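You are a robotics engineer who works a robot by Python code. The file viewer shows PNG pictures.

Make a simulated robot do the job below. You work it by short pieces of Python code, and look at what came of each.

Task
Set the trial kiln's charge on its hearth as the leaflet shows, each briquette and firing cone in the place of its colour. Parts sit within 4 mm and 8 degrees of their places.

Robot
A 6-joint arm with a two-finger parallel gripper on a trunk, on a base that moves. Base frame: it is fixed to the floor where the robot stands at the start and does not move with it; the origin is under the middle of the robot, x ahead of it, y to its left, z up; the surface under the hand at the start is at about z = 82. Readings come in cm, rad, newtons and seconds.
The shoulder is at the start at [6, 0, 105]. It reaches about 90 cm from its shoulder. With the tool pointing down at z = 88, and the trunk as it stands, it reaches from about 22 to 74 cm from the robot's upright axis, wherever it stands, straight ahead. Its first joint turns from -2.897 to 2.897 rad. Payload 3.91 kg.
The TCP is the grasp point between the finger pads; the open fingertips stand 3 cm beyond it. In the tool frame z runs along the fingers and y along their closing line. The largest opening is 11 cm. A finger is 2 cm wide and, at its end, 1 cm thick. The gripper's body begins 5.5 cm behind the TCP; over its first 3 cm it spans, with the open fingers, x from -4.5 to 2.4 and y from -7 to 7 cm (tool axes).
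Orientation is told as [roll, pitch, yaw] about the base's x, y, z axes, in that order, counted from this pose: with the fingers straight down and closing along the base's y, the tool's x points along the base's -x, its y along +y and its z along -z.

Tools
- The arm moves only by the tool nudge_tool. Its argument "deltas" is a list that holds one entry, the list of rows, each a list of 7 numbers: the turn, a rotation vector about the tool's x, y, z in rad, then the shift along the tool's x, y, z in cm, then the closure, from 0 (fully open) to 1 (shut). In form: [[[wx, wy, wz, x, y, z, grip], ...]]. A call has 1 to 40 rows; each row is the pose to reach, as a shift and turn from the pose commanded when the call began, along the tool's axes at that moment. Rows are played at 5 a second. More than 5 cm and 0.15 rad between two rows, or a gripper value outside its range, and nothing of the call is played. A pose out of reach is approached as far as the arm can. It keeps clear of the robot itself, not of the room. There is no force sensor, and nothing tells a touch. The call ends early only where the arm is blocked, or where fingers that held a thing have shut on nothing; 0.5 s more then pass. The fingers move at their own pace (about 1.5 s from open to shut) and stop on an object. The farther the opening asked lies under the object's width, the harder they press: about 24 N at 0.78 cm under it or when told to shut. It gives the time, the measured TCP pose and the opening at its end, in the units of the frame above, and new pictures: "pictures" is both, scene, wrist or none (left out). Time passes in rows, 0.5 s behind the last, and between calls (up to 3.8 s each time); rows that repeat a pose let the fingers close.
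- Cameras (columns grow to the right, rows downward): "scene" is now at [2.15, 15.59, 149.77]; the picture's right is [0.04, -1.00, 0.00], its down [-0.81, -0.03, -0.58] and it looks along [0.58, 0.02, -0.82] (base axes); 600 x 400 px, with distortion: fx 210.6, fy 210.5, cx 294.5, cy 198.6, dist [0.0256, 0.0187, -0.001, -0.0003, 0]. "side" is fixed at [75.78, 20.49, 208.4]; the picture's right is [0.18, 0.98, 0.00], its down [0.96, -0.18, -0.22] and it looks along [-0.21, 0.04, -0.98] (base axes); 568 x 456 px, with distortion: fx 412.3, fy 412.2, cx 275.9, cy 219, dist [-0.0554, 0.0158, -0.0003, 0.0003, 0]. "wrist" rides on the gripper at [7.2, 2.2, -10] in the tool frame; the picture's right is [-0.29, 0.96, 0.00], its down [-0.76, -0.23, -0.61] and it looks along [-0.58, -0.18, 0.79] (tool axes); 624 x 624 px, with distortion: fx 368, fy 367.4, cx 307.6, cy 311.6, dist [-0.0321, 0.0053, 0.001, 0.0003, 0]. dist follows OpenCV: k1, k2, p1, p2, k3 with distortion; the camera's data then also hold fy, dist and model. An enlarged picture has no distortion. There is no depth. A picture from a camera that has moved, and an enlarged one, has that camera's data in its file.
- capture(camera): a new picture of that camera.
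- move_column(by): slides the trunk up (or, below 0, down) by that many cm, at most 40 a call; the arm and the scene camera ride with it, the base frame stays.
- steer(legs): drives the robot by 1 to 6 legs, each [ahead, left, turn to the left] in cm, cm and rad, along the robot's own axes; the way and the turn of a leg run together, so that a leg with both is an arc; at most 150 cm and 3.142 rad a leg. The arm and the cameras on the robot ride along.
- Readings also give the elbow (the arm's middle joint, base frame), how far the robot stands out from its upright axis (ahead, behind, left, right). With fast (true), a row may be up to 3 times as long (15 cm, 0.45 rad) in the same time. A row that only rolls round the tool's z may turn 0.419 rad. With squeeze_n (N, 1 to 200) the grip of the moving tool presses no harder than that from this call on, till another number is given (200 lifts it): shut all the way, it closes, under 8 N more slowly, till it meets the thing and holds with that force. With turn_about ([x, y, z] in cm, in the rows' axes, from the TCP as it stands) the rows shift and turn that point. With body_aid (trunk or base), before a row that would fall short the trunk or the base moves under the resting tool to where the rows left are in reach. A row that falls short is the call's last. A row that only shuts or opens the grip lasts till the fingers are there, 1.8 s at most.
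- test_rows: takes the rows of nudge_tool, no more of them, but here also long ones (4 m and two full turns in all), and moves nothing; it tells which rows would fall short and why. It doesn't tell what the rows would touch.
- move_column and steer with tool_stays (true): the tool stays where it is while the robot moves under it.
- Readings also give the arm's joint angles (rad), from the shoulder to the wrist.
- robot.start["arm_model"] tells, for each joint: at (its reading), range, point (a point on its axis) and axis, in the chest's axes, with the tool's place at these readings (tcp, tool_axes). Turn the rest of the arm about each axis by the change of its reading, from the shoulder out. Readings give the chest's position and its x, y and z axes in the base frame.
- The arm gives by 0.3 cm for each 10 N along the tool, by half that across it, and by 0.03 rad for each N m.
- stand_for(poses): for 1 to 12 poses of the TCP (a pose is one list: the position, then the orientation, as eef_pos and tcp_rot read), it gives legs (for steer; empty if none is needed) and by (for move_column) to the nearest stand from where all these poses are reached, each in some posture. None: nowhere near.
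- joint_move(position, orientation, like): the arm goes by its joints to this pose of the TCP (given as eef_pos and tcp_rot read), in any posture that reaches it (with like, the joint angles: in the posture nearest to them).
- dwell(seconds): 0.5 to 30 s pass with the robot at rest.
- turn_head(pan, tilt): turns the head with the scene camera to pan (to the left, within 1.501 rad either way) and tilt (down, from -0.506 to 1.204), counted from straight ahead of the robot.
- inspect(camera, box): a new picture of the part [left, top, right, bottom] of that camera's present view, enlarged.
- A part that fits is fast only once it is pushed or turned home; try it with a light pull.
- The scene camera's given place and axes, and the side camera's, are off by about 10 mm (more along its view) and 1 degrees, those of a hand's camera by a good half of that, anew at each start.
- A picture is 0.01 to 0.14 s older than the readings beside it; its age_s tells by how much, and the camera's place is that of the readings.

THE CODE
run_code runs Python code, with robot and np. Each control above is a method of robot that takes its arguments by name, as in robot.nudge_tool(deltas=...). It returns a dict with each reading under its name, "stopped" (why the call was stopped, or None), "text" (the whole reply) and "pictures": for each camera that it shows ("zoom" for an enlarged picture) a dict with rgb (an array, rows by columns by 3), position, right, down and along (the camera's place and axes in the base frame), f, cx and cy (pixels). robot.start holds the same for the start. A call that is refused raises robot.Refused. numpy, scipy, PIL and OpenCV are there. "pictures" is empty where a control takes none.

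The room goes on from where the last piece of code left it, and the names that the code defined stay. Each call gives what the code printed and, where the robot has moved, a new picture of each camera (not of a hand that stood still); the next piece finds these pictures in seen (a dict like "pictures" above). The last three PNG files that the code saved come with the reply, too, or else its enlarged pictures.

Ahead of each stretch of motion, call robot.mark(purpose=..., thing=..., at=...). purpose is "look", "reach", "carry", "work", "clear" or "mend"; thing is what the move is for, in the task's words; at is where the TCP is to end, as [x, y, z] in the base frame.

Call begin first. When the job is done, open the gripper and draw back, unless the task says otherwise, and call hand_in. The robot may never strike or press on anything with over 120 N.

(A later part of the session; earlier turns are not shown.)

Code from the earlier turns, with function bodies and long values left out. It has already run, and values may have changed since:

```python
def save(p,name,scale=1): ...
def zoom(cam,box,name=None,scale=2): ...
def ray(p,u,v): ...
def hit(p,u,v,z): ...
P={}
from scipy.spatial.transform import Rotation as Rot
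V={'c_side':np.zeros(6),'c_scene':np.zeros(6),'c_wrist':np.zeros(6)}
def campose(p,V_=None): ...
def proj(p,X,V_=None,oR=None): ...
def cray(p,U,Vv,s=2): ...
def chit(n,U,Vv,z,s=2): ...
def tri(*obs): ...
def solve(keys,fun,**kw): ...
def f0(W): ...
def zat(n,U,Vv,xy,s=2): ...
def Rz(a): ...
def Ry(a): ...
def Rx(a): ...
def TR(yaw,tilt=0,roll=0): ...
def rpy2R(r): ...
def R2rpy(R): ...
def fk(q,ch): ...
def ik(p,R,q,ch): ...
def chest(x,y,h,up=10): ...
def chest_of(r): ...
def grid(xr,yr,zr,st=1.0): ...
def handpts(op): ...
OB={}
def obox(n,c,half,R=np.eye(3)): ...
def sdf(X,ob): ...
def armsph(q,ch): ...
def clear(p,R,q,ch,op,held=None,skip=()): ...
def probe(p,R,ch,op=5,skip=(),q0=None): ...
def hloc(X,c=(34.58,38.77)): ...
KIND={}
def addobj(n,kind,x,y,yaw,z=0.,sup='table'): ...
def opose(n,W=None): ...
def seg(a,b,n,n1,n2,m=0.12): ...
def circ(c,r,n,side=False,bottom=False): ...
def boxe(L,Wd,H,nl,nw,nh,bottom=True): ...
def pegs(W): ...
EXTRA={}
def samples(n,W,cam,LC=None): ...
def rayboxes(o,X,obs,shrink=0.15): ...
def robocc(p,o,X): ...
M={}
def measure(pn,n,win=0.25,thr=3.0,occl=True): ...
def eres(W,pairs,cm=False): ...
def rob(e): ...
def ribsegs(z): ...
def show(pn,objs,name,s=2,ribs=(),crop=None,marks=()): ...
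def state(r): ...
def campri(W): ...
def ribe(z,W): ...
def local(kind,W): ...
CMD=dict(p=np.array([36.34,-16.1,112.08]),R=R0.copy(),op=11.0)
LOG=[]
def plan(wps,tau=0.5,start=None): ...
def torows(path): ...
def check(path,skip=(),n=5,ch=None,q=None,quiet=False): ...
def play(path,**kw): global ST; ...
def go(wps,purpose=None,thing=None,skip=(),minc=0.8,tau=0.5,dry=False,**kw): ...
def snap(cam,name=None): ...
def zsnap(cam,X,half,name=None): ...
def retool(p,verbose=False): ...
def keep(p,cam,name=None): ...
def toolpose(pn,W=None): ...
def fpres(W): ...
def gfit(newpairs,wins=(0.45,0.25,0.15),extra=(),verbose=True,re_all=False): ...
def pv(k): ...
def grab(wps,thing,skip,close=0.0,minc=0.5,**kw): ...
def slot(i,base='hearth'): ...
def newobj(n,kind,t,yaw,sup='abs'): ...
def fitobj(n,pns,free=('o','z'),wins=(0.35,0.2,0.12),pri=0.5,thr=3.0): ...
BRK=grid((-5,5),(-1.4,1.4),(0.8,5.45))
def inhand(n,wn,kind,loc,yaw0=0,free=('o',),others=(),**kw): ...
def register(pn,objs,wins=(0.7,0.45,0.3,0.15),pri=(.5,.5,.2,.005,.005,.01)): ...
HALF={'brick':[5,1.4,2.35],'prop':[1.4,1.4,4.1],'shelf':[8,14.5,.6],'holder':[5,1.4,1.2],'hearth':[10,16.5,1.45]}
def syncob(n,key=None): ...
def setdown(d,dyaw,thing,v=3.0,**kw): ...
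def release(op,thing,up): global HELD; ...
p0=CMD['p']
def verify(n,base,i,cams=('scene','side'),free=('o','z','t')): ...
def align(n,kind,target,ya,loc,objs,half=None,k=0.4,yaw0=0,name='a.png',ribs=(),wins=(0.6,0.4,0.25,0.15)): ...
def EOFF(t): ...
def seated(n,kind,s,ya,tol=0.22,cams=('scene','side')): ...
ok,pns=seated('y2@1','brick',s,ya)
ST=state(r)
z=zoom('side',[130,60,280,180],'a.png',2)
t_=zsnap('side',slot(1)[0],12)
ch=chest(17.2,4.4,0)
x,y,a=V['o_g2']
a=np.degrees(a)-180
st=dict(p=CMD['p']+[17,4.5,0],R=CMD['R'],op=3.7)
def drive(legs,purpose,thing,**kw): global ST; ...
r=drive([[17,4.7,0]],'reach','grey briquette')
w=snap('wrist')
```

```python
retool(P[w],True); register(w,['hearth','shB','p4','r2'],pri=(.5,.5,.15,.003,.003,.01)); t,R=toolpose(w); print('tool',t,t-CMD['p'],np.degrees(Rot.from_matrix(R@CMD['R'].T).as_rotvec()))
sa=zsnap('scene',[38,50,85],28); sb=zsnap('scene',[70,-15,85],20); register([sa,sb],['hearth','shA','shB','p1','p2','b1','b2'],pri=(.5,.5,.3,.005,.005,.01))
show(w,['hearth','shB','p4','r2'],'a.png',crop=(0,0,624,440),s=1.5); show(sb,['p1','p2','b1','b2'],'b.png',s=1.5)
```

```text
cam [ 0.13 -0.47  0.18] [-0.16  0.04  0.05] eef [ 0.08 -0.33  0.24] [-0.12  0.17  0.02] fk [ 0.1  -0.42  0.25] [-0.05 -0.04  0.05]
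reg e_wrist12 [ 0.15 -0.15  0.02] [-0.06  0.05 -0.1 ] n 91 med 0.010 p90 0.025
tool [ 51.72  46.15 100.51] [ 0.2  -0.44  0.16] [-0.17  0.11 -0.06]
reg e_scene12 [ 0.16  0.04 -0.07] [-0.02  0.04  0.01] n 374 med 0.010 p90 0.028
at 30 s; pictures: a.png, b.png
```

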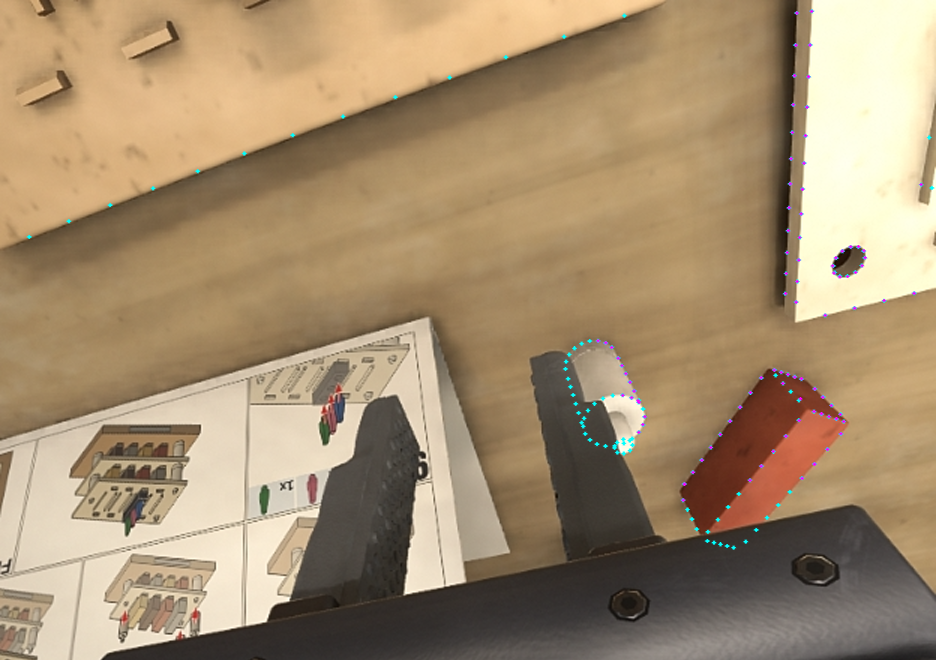

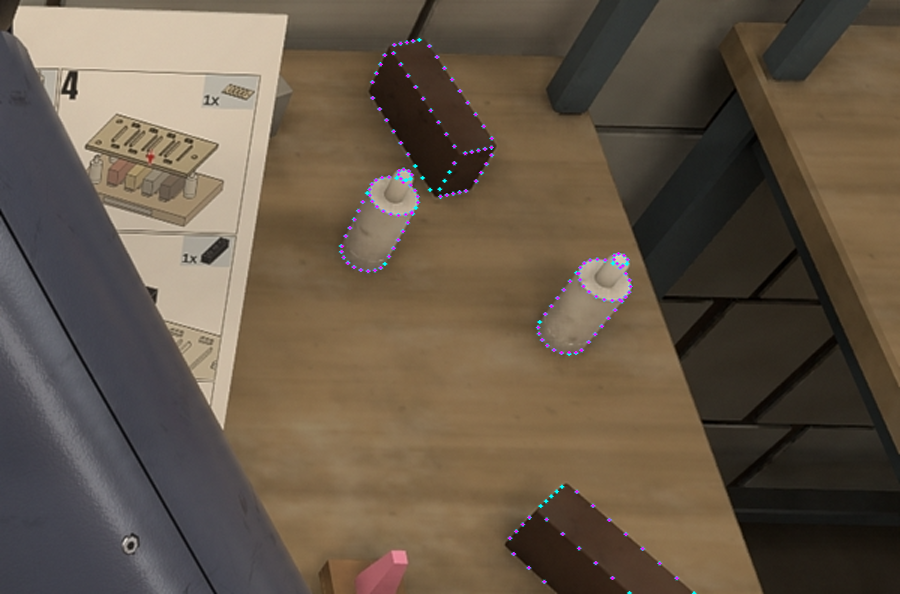

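```python
CMD['p']=np.array([51.66,46.15,100.42]); CMD['R']=Rz(0.001)@CMD['R']
o1,d1=cray(P['SC'],840,133); o2,d2=cray(P[sb],650,128,1.5); tt=np.linalg.solve(np.array([d1[[0,2]],-d2[[0,2]]]).T,(o2-o1)[[0,2]]); print('wall',o1+d1*tt[0],o2+d2*tt[1])
x,y,a=V['o_g2']; a=np.degrees(a)
wp=[([51,20,100],TR(a*.25),5,23),([58,-12,100],TR(a*.65),5.5,23),([x-4,y-9,98.5],TR(a),5.2,20),([x,y,94.5],TR(a),5.2,15),([x,y,91.5],TR(a),5.2,12)]
path=go(wp,dry=True); print(robot.test_rows(deltas=[torows(path)])['text'])
r=go(wp,'reach','grey briquette',minc=1.5)
w=snap('wrist'); register(w,['g2','b2','p2','holder'],wins=(.5,.3,.15)); show(w,['g2','b2','p2','holder'],'a.png',crop=(0,0,624,440),s=1.5); t,R=toolpose(w); print(t-CMD['p'])
z=zoom('side',[120,230,280,380],'b.png',1.6); z=zoom('scene',[320,130,420,200],'c.png',1.6)
```

```text
wall [ 97.21 -39.72  71.11] [ 97.21 -40.56  71.11]
rows 26 ikerr 0.00 reach 61.6 jointmargin 0.60 [('g2:hand', (2.3, 25)), ('leafback:hand', (2.9, 8)), ('wall:hand', (3.2, 24)), ('leaf:hand', (4.4, 10)), ('p2:hand', (4.5, 20))]
every row is in reach
rows 26 ikerr 0.00 reach 61.6 jointmargin 0.60 [('g2:hand', (2.3, 25)), ('leafback:hand', (2.9, 8)), ('wall:hand', (3.2, 24)), ('leaf:hand', (4.4, 10)), ('p2:hand', (4.5, 20))]
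t 36.2 at [84.3  -1.24 91.63] off [0.02 0.06 0.13] fk off [-0.02 -0.01  0.06] rot [-0.08 -0.1  -0.16] op 5.26 chest [ 17.13   4.75 114.83]
reg e_wrist13 [-0.13  0.05 -0.02] [-0.18 -0.01 -0.04] n 79 med 0.020 p90 0.059
[-0.11  0.09 -0.  ]
at 36 s; pictures: scene, wrist, side, a.png, b.png, c.png
```

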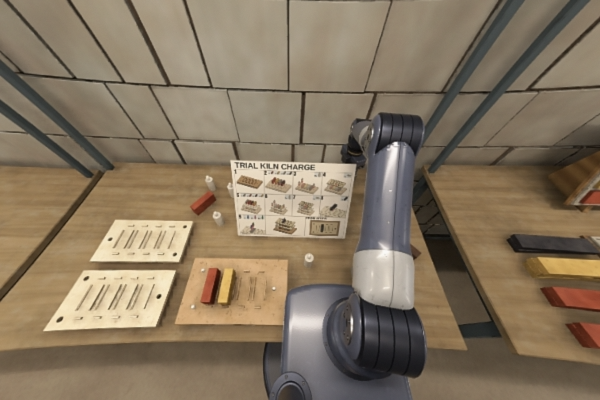

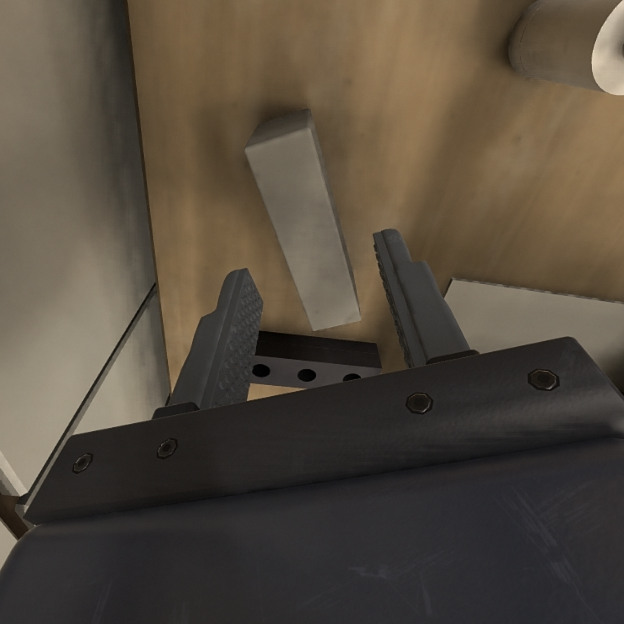

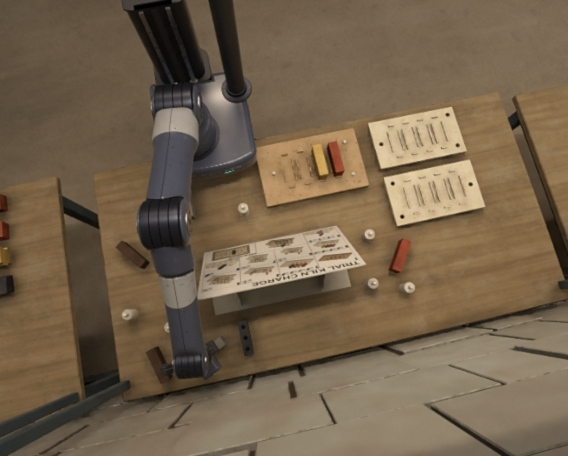

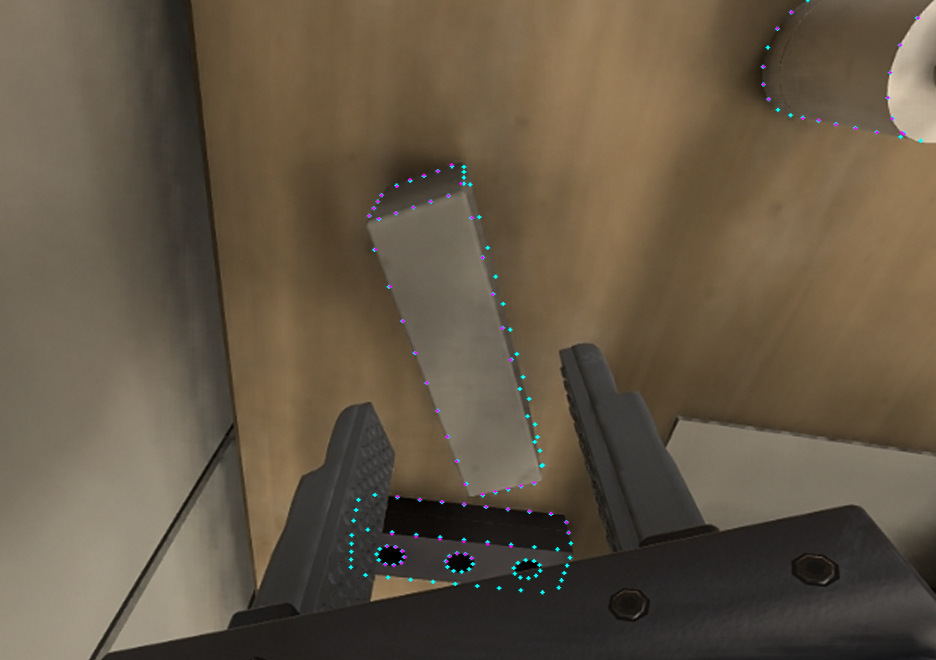

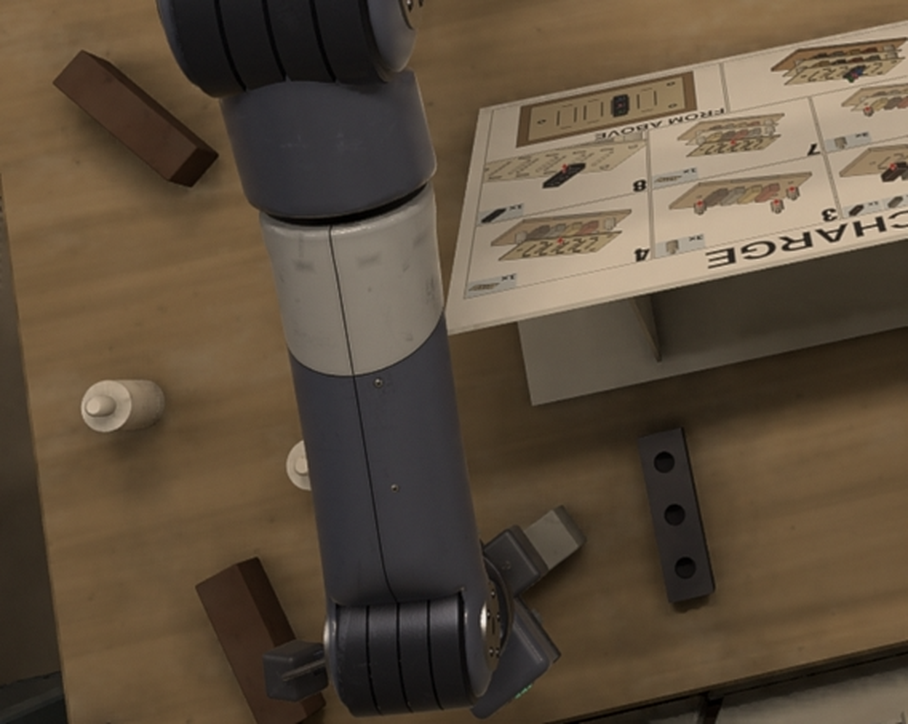

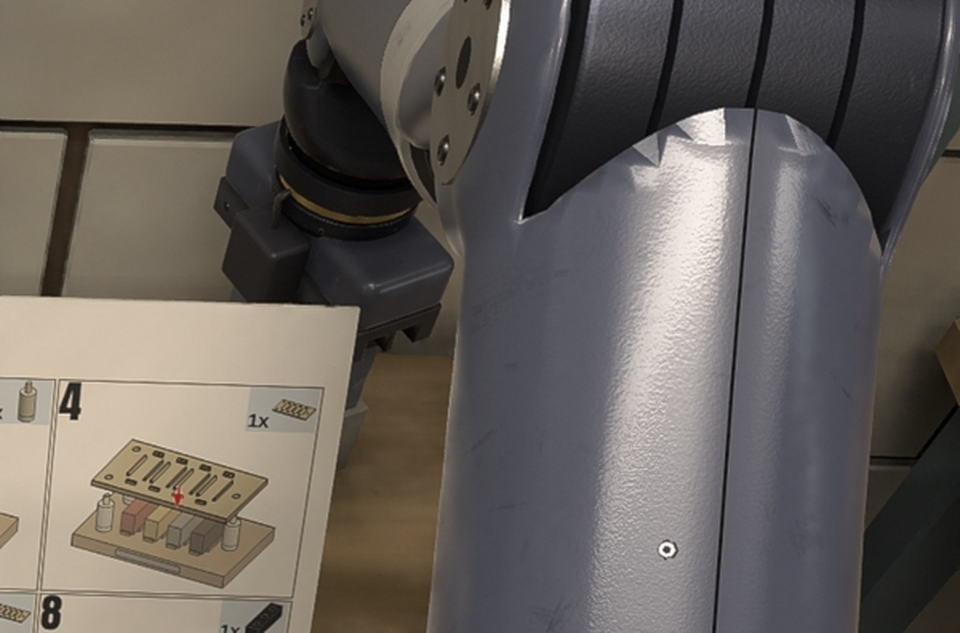

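```python
gfit([(w,n) for n in ('g2','p2','holder')],wins=(.15,),verbose=False); pv('o_holder'); pv('d_holder'); pv('o_hearth')
t,R=toolpose(w); off=t-CMD['p']; x,y,a=V['o_g2']; a=np.degrees(a); x-=off[0]*.7; y-=off[1]*.7
r=grab([([x,y,87.45],TR(a),4.8,9)],'grey briquette',['g2']); assert 2.5<ST['op']<3.0
HELD=BRK; OB.pop('g2'); s,ya=slot(2)
wp=[([x,y,91],None,None,12),([x-1,y-3,98],TR(a),None,20),([72,-12,100],TR(a-15),None,23),([56,-11,100],TR(a*.55),None,23),([45,24,100],TR(12),None,23),([s[0]+1,s[1]-1,97.5],TR(ya),None,20),([s[0],s[1],95],TR(ya),None,14),([s[0],s[1],92.0],TR(ya),None,10)]
path=go(wp,dry=True,skip=['table']); tr=robot.test_rows(deltas=[torows(path)])['text']; print(tr); assert 'every row' in tr
r=go(wp,'carry','grey briquette',skip=['table'],tau=0.4)
d,dy,w=align('g2@h','brick',s,ya,[0,0,5.58],['hearth','r1@1'])
```

```text
n 78 med 0.019 fp 1.9
o_holder [82.7   9.59  2.03]
d_holder [9.95 2.99 2.4  3.19 0.63]
o_hearth [34.73 38.98  1.63]
rows 4 ikerr 0.00 reach 61.9 jointmargin 0.77 [('table:hand', (2.5, 3)), ('leaf:arm', (3.0, 3)), ('wall:hand', (3.1, 3)), ('p2:hand', (4.5, 3)), ('wall:arm', (6.4, 2))]
t 38.4 at [84.21 -1.34 87.58] off [-0.15  0.03  0.13] fk off [-0.06 -0.09  0.17] rot [-0.13 -0.   -0.12] op 2.76 chest [ 17.13   4.75 114.83]
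rows 28 ikerr 0.01 reach 61.8 jointmargin 0.48 [('y2:hand', (1.1, 27)), ('hearth:held', (1.8, 27)), ('y2:held', (2.0, 26)), ('wall:hand', (3.1, 0)), ('p2:held', (3.4, 5))]
every row is in reach
rows 27 ikerr 0.01 reach 61.8 jointmargin 0.48 [('y2:hand', (1.1, 26)), ('hearth:held', (1.8, 26)), ('y2:held', (2.0, 25)), ('wall:hand', (3.1, 0)), ('leafback:held', (3.1, 15))]
t 44.9 at [34.71 36.48 92.27] off [-0.09 -0.01  0.27] fk off [-0.16 -0.14  0.28] rot [-0.24  0.28 -0.02] op 2.76 chest [ 16.96   4.88 114.88]
reg e_wrist15 [0.02 0.07 0.08] [-0.14  0.07 -0.17] n 81 med 0.010 p90 0.034
g2@h [34.7  36.51 86.69] yaw 1.3 tilt [0. 0.] n 26 med 0.010 p90 0.036
  in tool [0.01 0.05 5.58] dyaw -0.1
  to go [ 0.1  -0.02 -1.9 ] dyaw 0.3 lag [-0.08 -0.02  0.3 ]
at 45 s; pictures: scene, wrist, side, a.png
```

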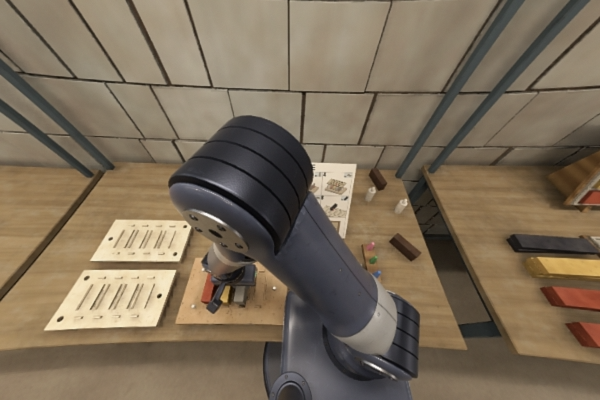

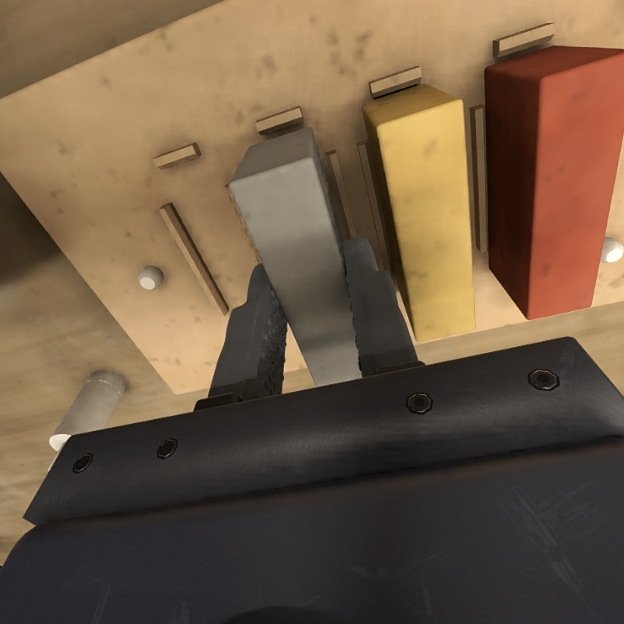

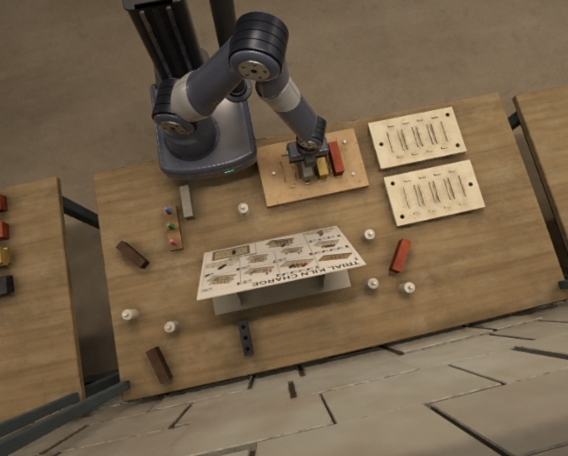

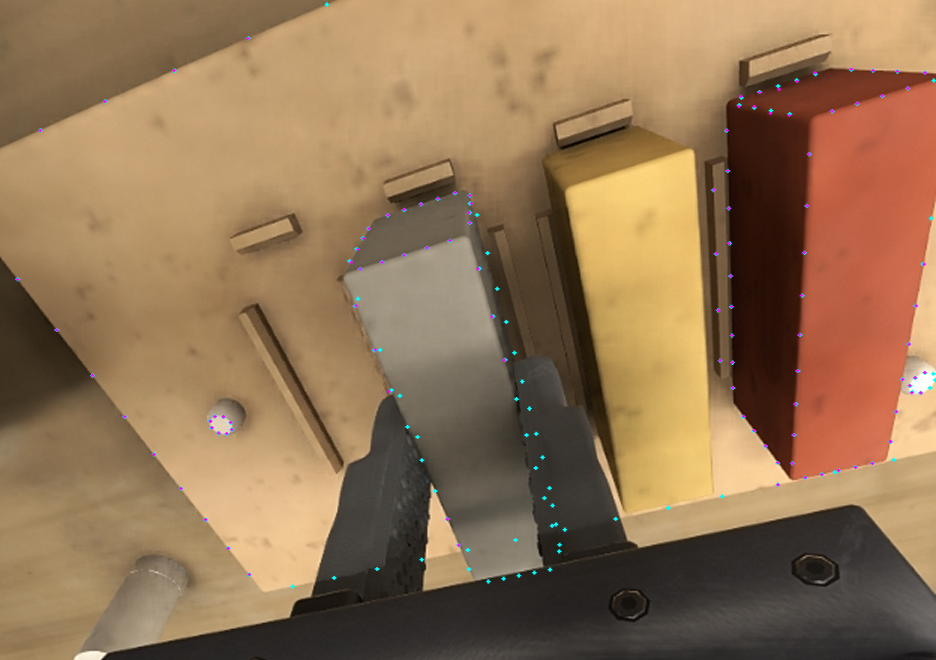

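```python
fitobj('y2@1',[w],free=('o',)); V['t_y2@1'][:]=0; fitobj('y2@1',[w],free=('o',)); syncob('y2@1')
r=setdown(d,dy,'grey briquette')
def wseat(n,kind,s,ya,loc,objs,yaw0=0,name=None,half=None):
    d,dy,w=align(n,kind,s,ya,loc,objs,k=1,name=name,yaw0=yaw0,half=half,wins=(.4,.25,.15)); return -d,w
e,w=wseat('g2@1','brick',s,ya,[0,0,5.58],['hearth','r1@1']); assert np.abs(e).max()<0.2
release(3.7,'grey briquette',5.5); syncob('g2@1')
x,y,a=V['o_b2']; a=np.degrees(a); p0=CMD['p']
wp=[(p0+[0,0,5.5],None,None,14),(p0+[4,-3,9],None,5,22),([46,22,101],TR(5),5.2,23),([57,-13,100],TR(10),5.2,23),([x-4,y,98],TR(a),5.2,23),([x,y,95],TR(a),5.2,15),([x,y,91.5],TR(a),5.2,12)]
def go2(wp,purpose,thing,skip=(),**kw):
    path=plan(wp,0.4)
    for i in range(0,1):
        tr=robot.test_rows(deltas=[torows(path[:40])])['text']; assert 'every row' in tr,tr
    return go(wp,purpose,thing,skip=skip,tau=0.4,**kw)
r=go2(wp,'reach','brown briquette',minc=0.3)
w=snap('wrist'); register(w,['b2','p2','p1'],wins=(.5,.3,.15)); show(w,['b2','p2','p1'],'a.png',crop=(0,0,624,440),s=1.5); t,R=toolpose(w); off=t-CMD['p']; print(off)
pns=verify('g2@1','hearth',2); fitobj('y2@1',pns,('o','z','t')); print(opose('y2@1')[0]-slot(1)[0]); show(pns[0],['g2@1','y2@1'],'b.png',s=1.5)
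```

```text
y2@1 [34.71 41.32 84.83] yaw 2.1 tilt [-1.45 -0.12] n 36 med 0.015 p90 0.041
y2@1 [34.71 41.43 84.83] yaw 2.3 tilt [0. 0.] n 35 med 0.011 p90 0.046
t 46.1 at [34.78 36.55 90.57] off [-0.07  0.1   0.47] fk off [-0.09 -0.1   0.52] rot [-0.18  0.22  0.01] op 2.76 chest [ 16.94   4.84 114.91]
reg e_wrist16 [-0.02 -0.03  0.21] [-0.1   0.01 -0.07] n 53 med 0.012 p90 0.060
g2@1 [34.83 36.5  85.06] yaw 1.8 tilt [0. 0.] n 25 med 0.015 p90 0.031
  in tool [0.01 0.04 5.58] dyaw -0.1
  to go [-0.02 -0.01 -0.27] dyaw -0.2 lag [0.05 0.14 0.49]
Traceback (most recent call last):
  File "code29", line 6, in <module>
    e,w=wseat('g2@1','brick',s,ya,[0,0,5.58],['hearth','r1@1']); assert np.abs(e).max()<0.2
                                                                        ^^^^^^^^^^^^^^^^^^^
AssertionError
at 46 s; pictures: scene, wrist, side
```

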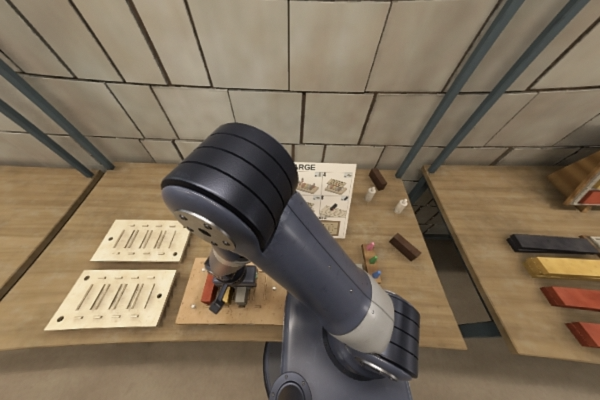

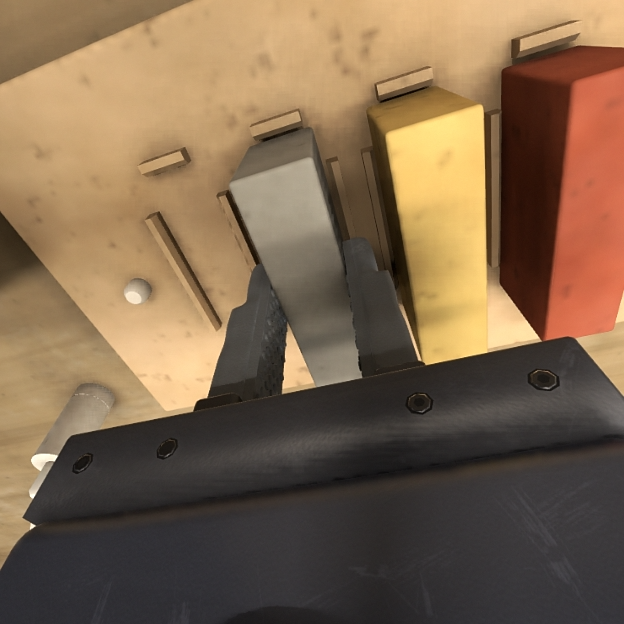

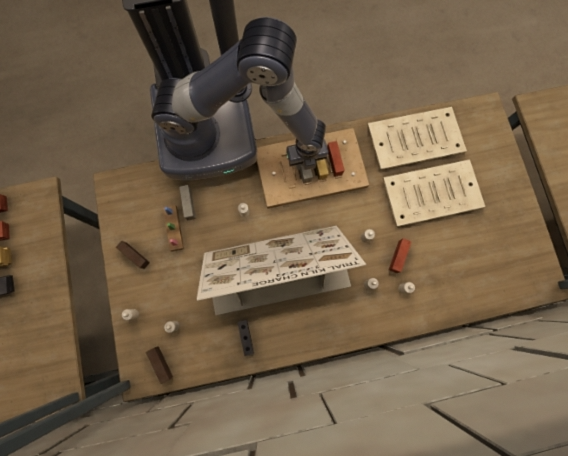

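```python
release(3.7,'grey briquette',5.5); V['z_g2@1'][0]=84.85; syncob('g2@1')
x,y,a=V['o_b2']; a=np.degrees(a); p0=CMD['p']
wp=[(p0+[0,0,5.5],None,None,14),(p0+[4,-3,9],None,5,22),([46,22,101],TR(5),5.2,23),([57,-13,100],TR(10),5.2,23),([x-4,y,98],TR(a),5.2,23),([x,y,95],TR(a),5.2,15),([x,y,91.5],TR(a),5.2,12)]
def go2(wp,purpose,thing,skip=(),**kw):
    path=plan(wp,0.4)
    tr=robot.test_rows(deltas=[torows(path[:40])])['text']; assert 'every row' in tr,tr
    return go(wp,purpose,thing,skip=skip,tau=0.4,**kw)
r=go2(wp,'reach','brown briquette',minc=0.3)
w=snap('wrist'); register(w,['b2','p2','p1'],wins=(.5,.3,.15)); show(w,['b2','p2','p1'],'a.png',crop=(0,0,624,440),s=1.5); t,R=toolpose(w); off=t-CMD['p']; print(off)
pns=verify('g2@1','hearth',2); fitobj('y2@1',pns,('o','z','t')); print(opose('y2@1')[0]-slot(1)[0]); show(pns[0],['g2@1','y2@1'],'b.png',s=1.5)
```

```text
t 46.7 at [34.82 36.61 90.17] off [-0.03  0.16  0.07] fk off [-0.06 -0.03  0.15] rot [-0.24  0.22  0.01] op 3.64 chest [ 16.96   4.88 114.88]
rows 25 ikerr 0.01 reach 66.2 jointmargin 0.47 [('g2:hand', (0.4, 0)), ('y2:hand', (0.7, 0)), ('b2:hand', (2.3, 24)), ('post:hand', (3.2, 24)), ('hearth:hand', (3.3, 0))]
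t 52.8 at [ 85.63 -16.33  91.51] off [-0.01 -0.01  0.01] fk off [-0.05 -0.18  0.12] rot [-0.04  0.11 -0.04] op 5.05 chest [ 17.19   4.74 114.93]
reg e_wrist18 [-0.15  0.12  0.03] [-0.1   0.03  0.06] n 41 med 0.008 p90 0.027
[-0.14  0.06  0.05]
reg e_scene18 [-0.08 -0.05 -0.15] [ 0.05 -0.05 -0.01] n 57 med 0.008 p90 0.021
g2@1 [34.86 36.31 84.78] yaw 2.2 tilt [-1.91  0.14] n 96 med 0.017 p90 0.056
  from its place [ 0.06 -0.17 -0.  ] yaw 0.6
y2@1 [34.71 41.36 84.79] yaw 1.9 tilt [-0.98 -0.25] n 102 med 0.016 p90 0.062
[ 0.05 -0.13 -0.  ]
at 53 s; pictures: scene, wrist, side, a.png, b.png
```

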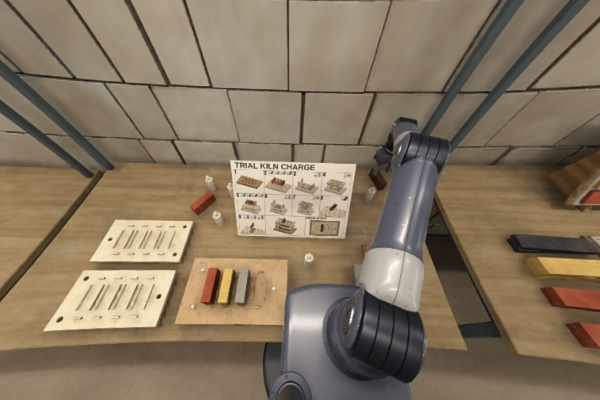

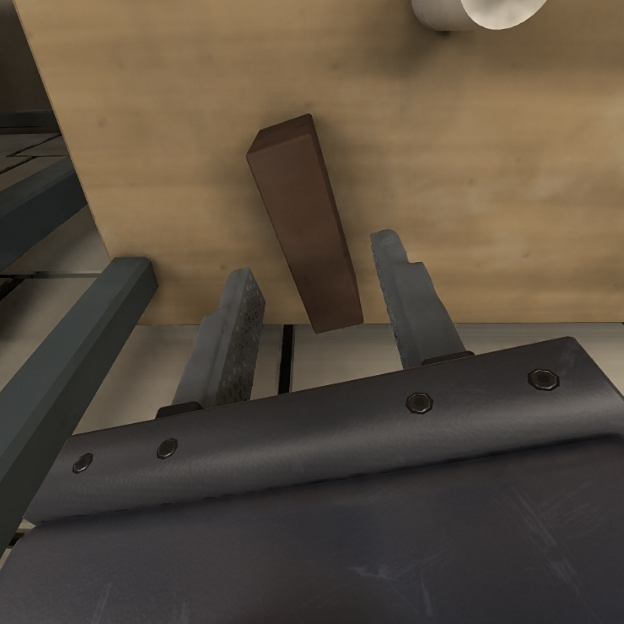

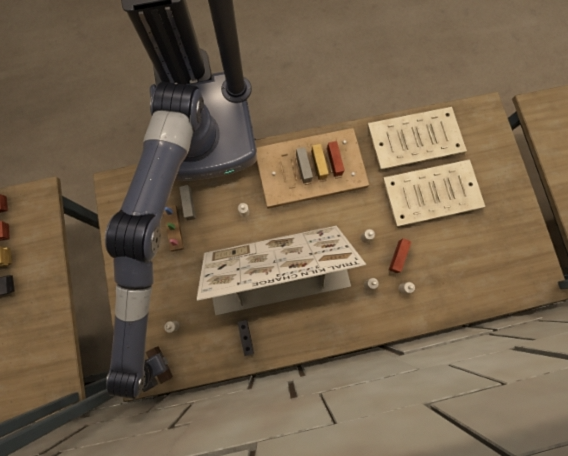

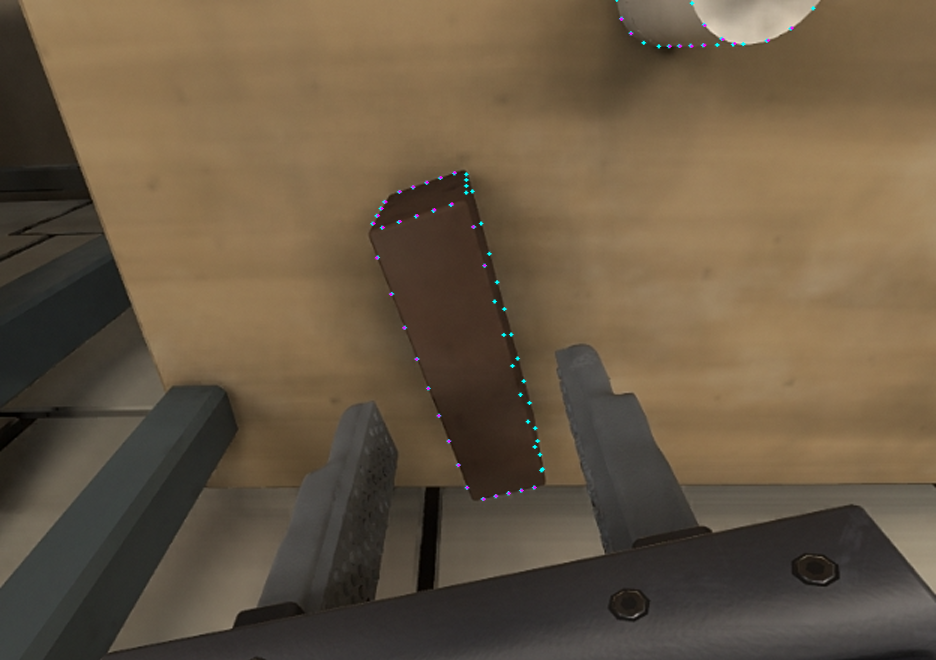

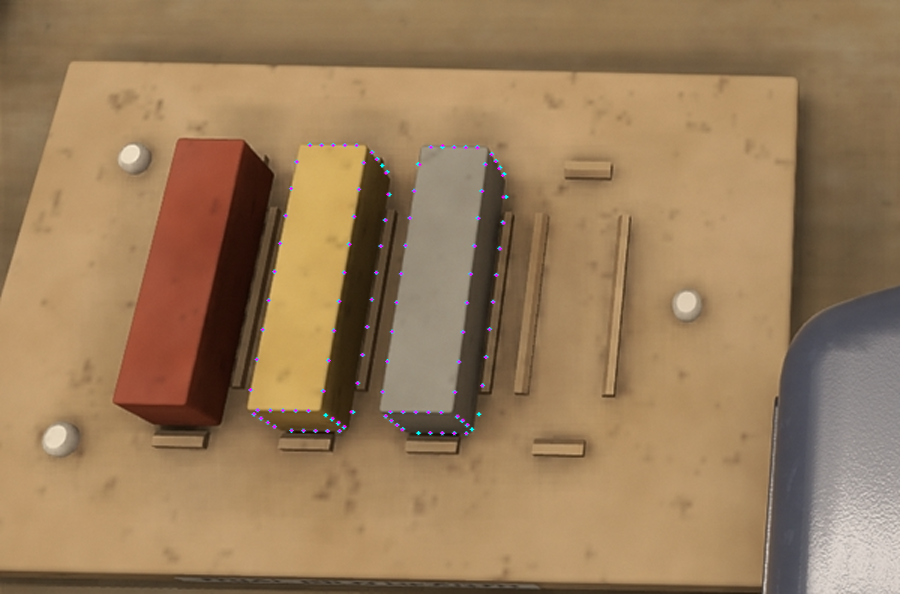

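```python
for n in ('g2@1','y2@1'):
    V['t_'+n][:]=0; fitobj(n,pns,('o','z'),wins=(.12,)); syncob(n)
x-=off[0]*.7; y-=off[1]*.7
r=grab([([x,y,87.4],TR(a),4.8,9)],'brown briquette',['b2']); assert 2.5<ST['op']<3.0
def gripz(): return (ST['p'][2]+fk(ST['q'],ST['ch'])[0][2]+CMD['p'][2]+0.1)/3
lz=gripz()-V['ztab'][0]; print(lz)
HELD=BRK; OB.pop('b2'); s,ya=slot(3); s=s+[0,0,.08]
wp=[([x,y,91],None,None,12),([x-2,y,98.5],TR(a),None,20),([56,-13,100],TR(10),None,23),([46,20,101],TR(5),None,23),([s[0]+3,s[1],99],TR(ya),None,20),([s[0],s[1],96],TR(ya),None,14),([s[0],s[1],92.0],TR(ya),None,10)]
r=go2(wp,'carry','brown briquette',skip=['table'])
d,dy,w=align('b2@h','brick',s,ya,[0,0,lz],['hearth','y2@1','g2@1'])
assert np.abs(d[:2]).max()<0.35 and abs(dy)<2 and -2.1<d[2]<-1.3
r=setdown(d,dy,'brown briquette')
e,w=wseat('b2@1','brick',s,ya,[0,0,lz],['hearth','y2@1','g2@1'],name='b.png')
```

```text
g2@1 [34.86 36.34 84.78] yaw 2.4 tilt [0. 0.] n 60 med 0.024 p90 0.080
y2@1 [34.69 41.42 84.81] yaw 1.9 tilt [0. 0.] n 103 med 0.019 p90 0.091
rows 4 ikerr 0.00 reach 66.4 jointmargin 0.46 [('table:hand', (2.4, 3)), ('post:hand', (3.1, 1)), ('wall:hand', (4.4, 3)), ('post:arm', (4.6, 1)), ('p2:hand', (5.0, 3))]
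t 54.7 at [ 85.69 -16.34  87.46] off [-0.05  0.02  0.06] fk off [-0.02 -0.16  0.19] rot [-0.09  0.27  0.08] op 2.8 chest [ 17.2    4.74 114.93]
5.631324971850759
rows 26 ikerr 0.01 reach 66.3 jointmargin 0.47 [('g2:hand', (1.0, 25)), ('hearth:held', (1.8, 25)), ('g2:held', (2.0, 25)), ('plat:hand', (2.1, 25)), ('post:hand', (3.1, 0))]
t 60.9 at [34.92 31.49 92.19] off [-0.02  0.    0.19] fk off [ 0.11 -0.08  0.09] rot [0.11 0.   0.21] op 2.79 chest [ 17.08   4.88 114.82]
reg e_wrist20 [ 0.03 -0.16  0.07] [0.32 0.14 0.11] n 108 med 0.032 p90 0.089
b2@h [35.07 31.4  86.54] yaw 1.7 tilt [0. 0.] n 23 med 0.018 p90 0.037
  in tool [-0.12 -0.06  5.63] dyaw -0.2
  to go [-0.12  0.09 -1.67] dyaw -0.1 lag [0.02 0.01 0.18]
t 62.2 at [34.85 31.63 90.43] off [0.02 0.04 0.1 ] fk off [ 0.06 -0.01  0.12] rot [ 0.11  0.17 -0.13] op 2.79 chest [ 17.08   4.87 114.83]
reg e_wrist21 [-0.07 -0.25  0.13] [ 0.54 -0.15  0.03] n 86 med 0.014 p90 0.092
b2@1 [34.9  31.51 84.89] yaw 0.6 tilt [0. 0.] n 19 med 0.025 p90 0.081
  in tool [-0.08 -0.04  5.63] dyaw -0.8
  to go [ 0.04 -0.02 -0.02] dyaw 1.0 lag [0.05 0.08 0.08]
at 62 s; pictures: scene, wrist, side, a.png, b.png
```

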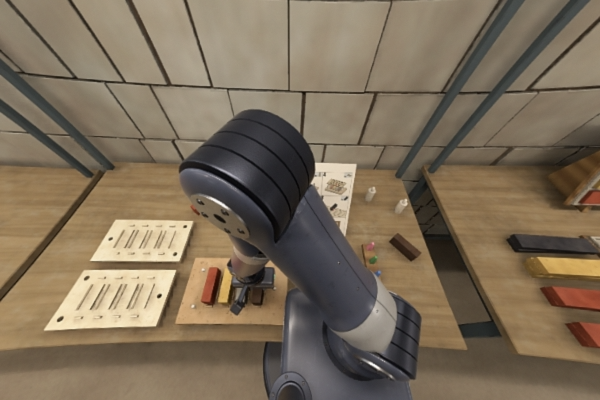

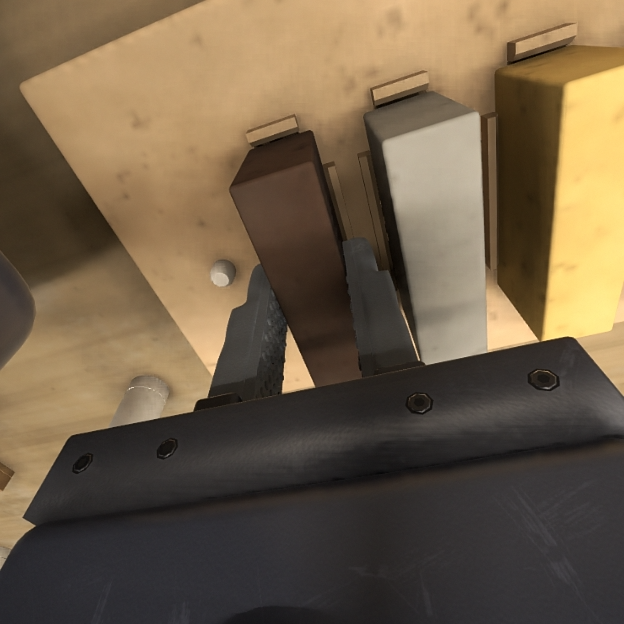

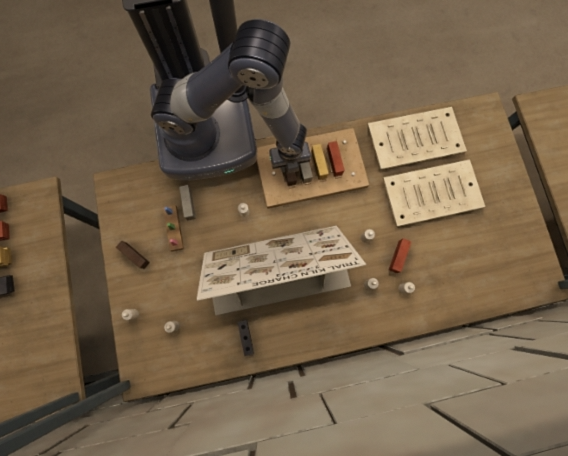

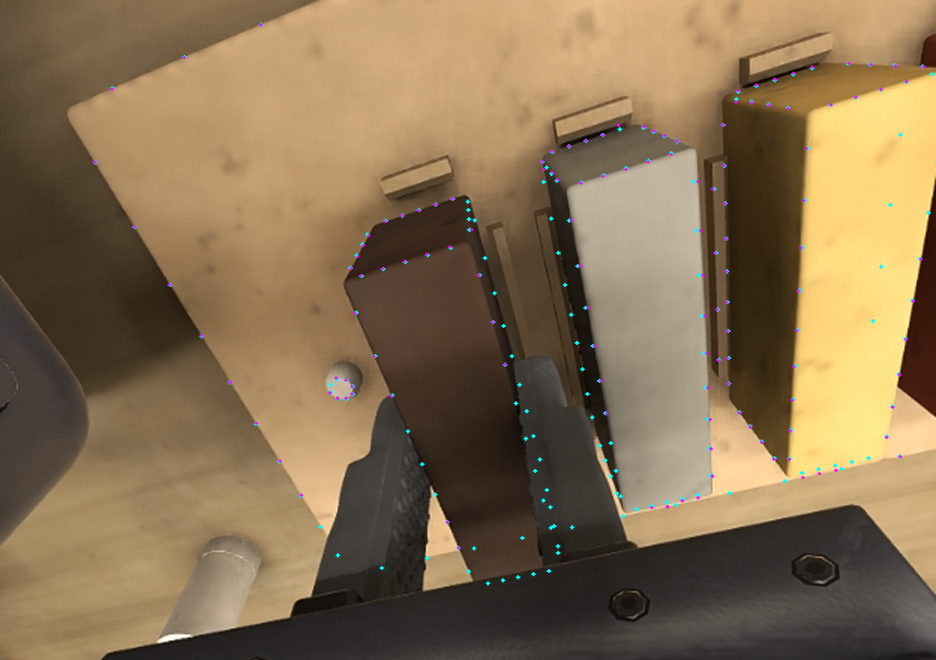

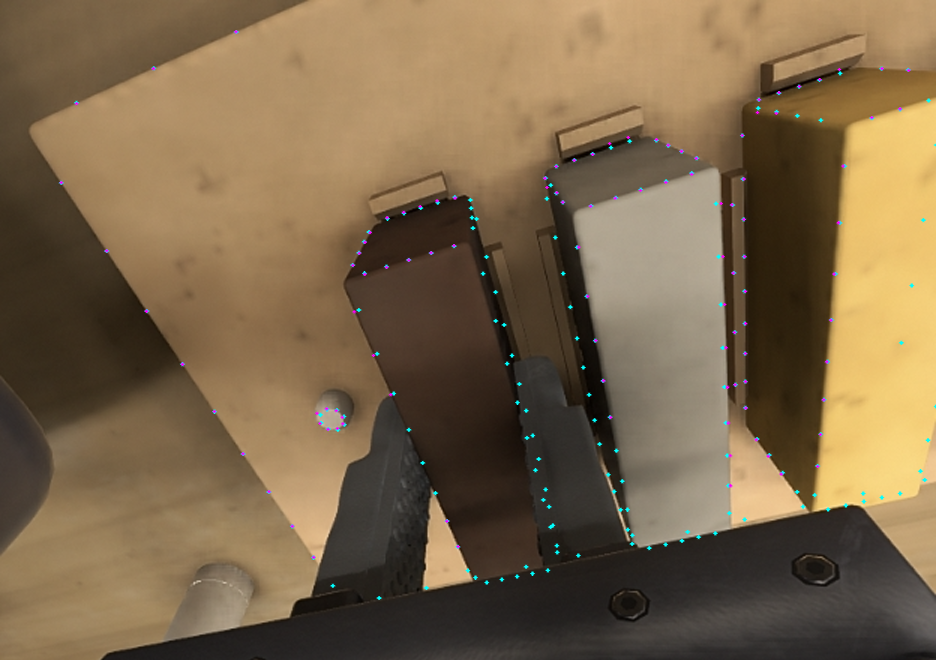

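```python
def _brickT(W):
    L,Wd,H=W['d_brick']; o=boxe(L,Wd,H,9,5,0,False)
    for s in (1,-1):
        for t in (1,-1): o.append(seg([s*L/2,t*Wd/2,1],[s*L/2,t*Wd/2,H],4,[s,0,0],[0,t,0],.15))
    return o
EXTRA['brickT']=_brickT; HALF['brickT']=HALF['brick']
def asT(n,z):
    KIND[n]='brickT'; V['t_'+n][:]=0; V['z_'+n][0]=z
    for k in [k for k in M if k[1]==n]: M.pop(k)
    syncob(n)
for i,n in enumerate(['r1@1','y2@1','g2@1','b2@1']): asT(n,84.85)
V['o_b2@1'][2]=V['o_hearth'][2]; V['o_b2@1'][1]=31.58; syncob('b2@1')
release(3.7,'brown briquette',5.5)
x,y=V['o_p2'][:2]; p0=CMD['p']
wp=[(p0+[0,0,5.5],None,None,14),(p0+[4,0,9],None,5,22),([46,20,101],TR(0),5.5,23),([57,-11,100],TR(0),5.5,23),([x-3,y,98],TR(0),5.5,23),([x,y,96],TR(0),5.5,15),([x,y,93],TR(0),5.5,12)]
r=go2(wp,'reach','prop',minc=0.3)
w=snap('wrist'); register(w,['p2','p1','holder'],wins=(.5,.3,.15)); show(w,['p2','p1','holder'],'a.png',crop=(0,0,624,440),s=1.5); t,R=toolpose(w); off=t-CMD['p']; print(off)
pns=verify('b2@1','hearth',3,free=('o','z'))
for i,n in enumerate(['r1@1','y2@1','g2@1']): fitobj(n,pns,('o','z')); print(opose(n)[0]-slot(i)[0]); syncob(n)
show(pns[0],['r1@1','y2@1','g2@1','b2@1'],'b.png',s=1.5)
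```

```text
t 62.8 at [34.87 31.63 90.38] off [0.04 0.04 0.05] fk off [ 0.02 -0.03  0.07] rot [ 0.05  0.29 -0.13] op 3.67 chest [ 17.07   4.88 114.83]
rows 21 ikerr 0.01 reach 54.9 jointmargin 0.49 [('b2:hand', (0.4, 0)), ('g2:hand', (0.5, 0)), ('p2:hand', (1.3, 20)), ('plat:hand', (2.1, 0)), ('hearth:hand', (3.6, 0))]
t 68.2 at [ 75.52 -11.07  93.05] off [-0.1  -0.09  0.05] fk off [ 0.02 -0.05  0.17] rot [-0.11  0.11 -0.06] op 5.53 chest [ 17.16   4.8  114.97]
reg e_wrist23 [-0.1   0.17 -0.02] [ 0.02 -0.05 -0.07] n 77 med 0.008 p90 0.034
[-0.1   0.12  0.02]
reg e_scene23 [-0.03  0.01 -0.11] [ 0.01 -0.01 -0.02] n 39 med 0.004 p90 0.014
b2@1 [34.96 31.62 84.88] yaw 1.5 tilt [0. 0.] n 70 med 0.010 p90 0.037
  from its place [0.02 0.13 0.1 ] yaw -0.1
r1@1 [34.67 46.49 84.86] yaw 1.7 tilt [0. 0.] n 65 med 0.018 p90 0.040
[0.15 0.01 0.07]
y2@1 [34.7  41.43 84.81] yaw 1.9 tilt [0. 0.] n 79 med 0.011 p90 0.036
[ 0.04 -0.05  0.02]
g2@1 [34.88 36.46 84.82] yaw 2.0 tilt [0. 0.] n 79 med 0.013 p90 0.039
[ 0.08 -0.03  0.03]
at 68 s; pictures: scene, wrist, side, a.png, b.png
```

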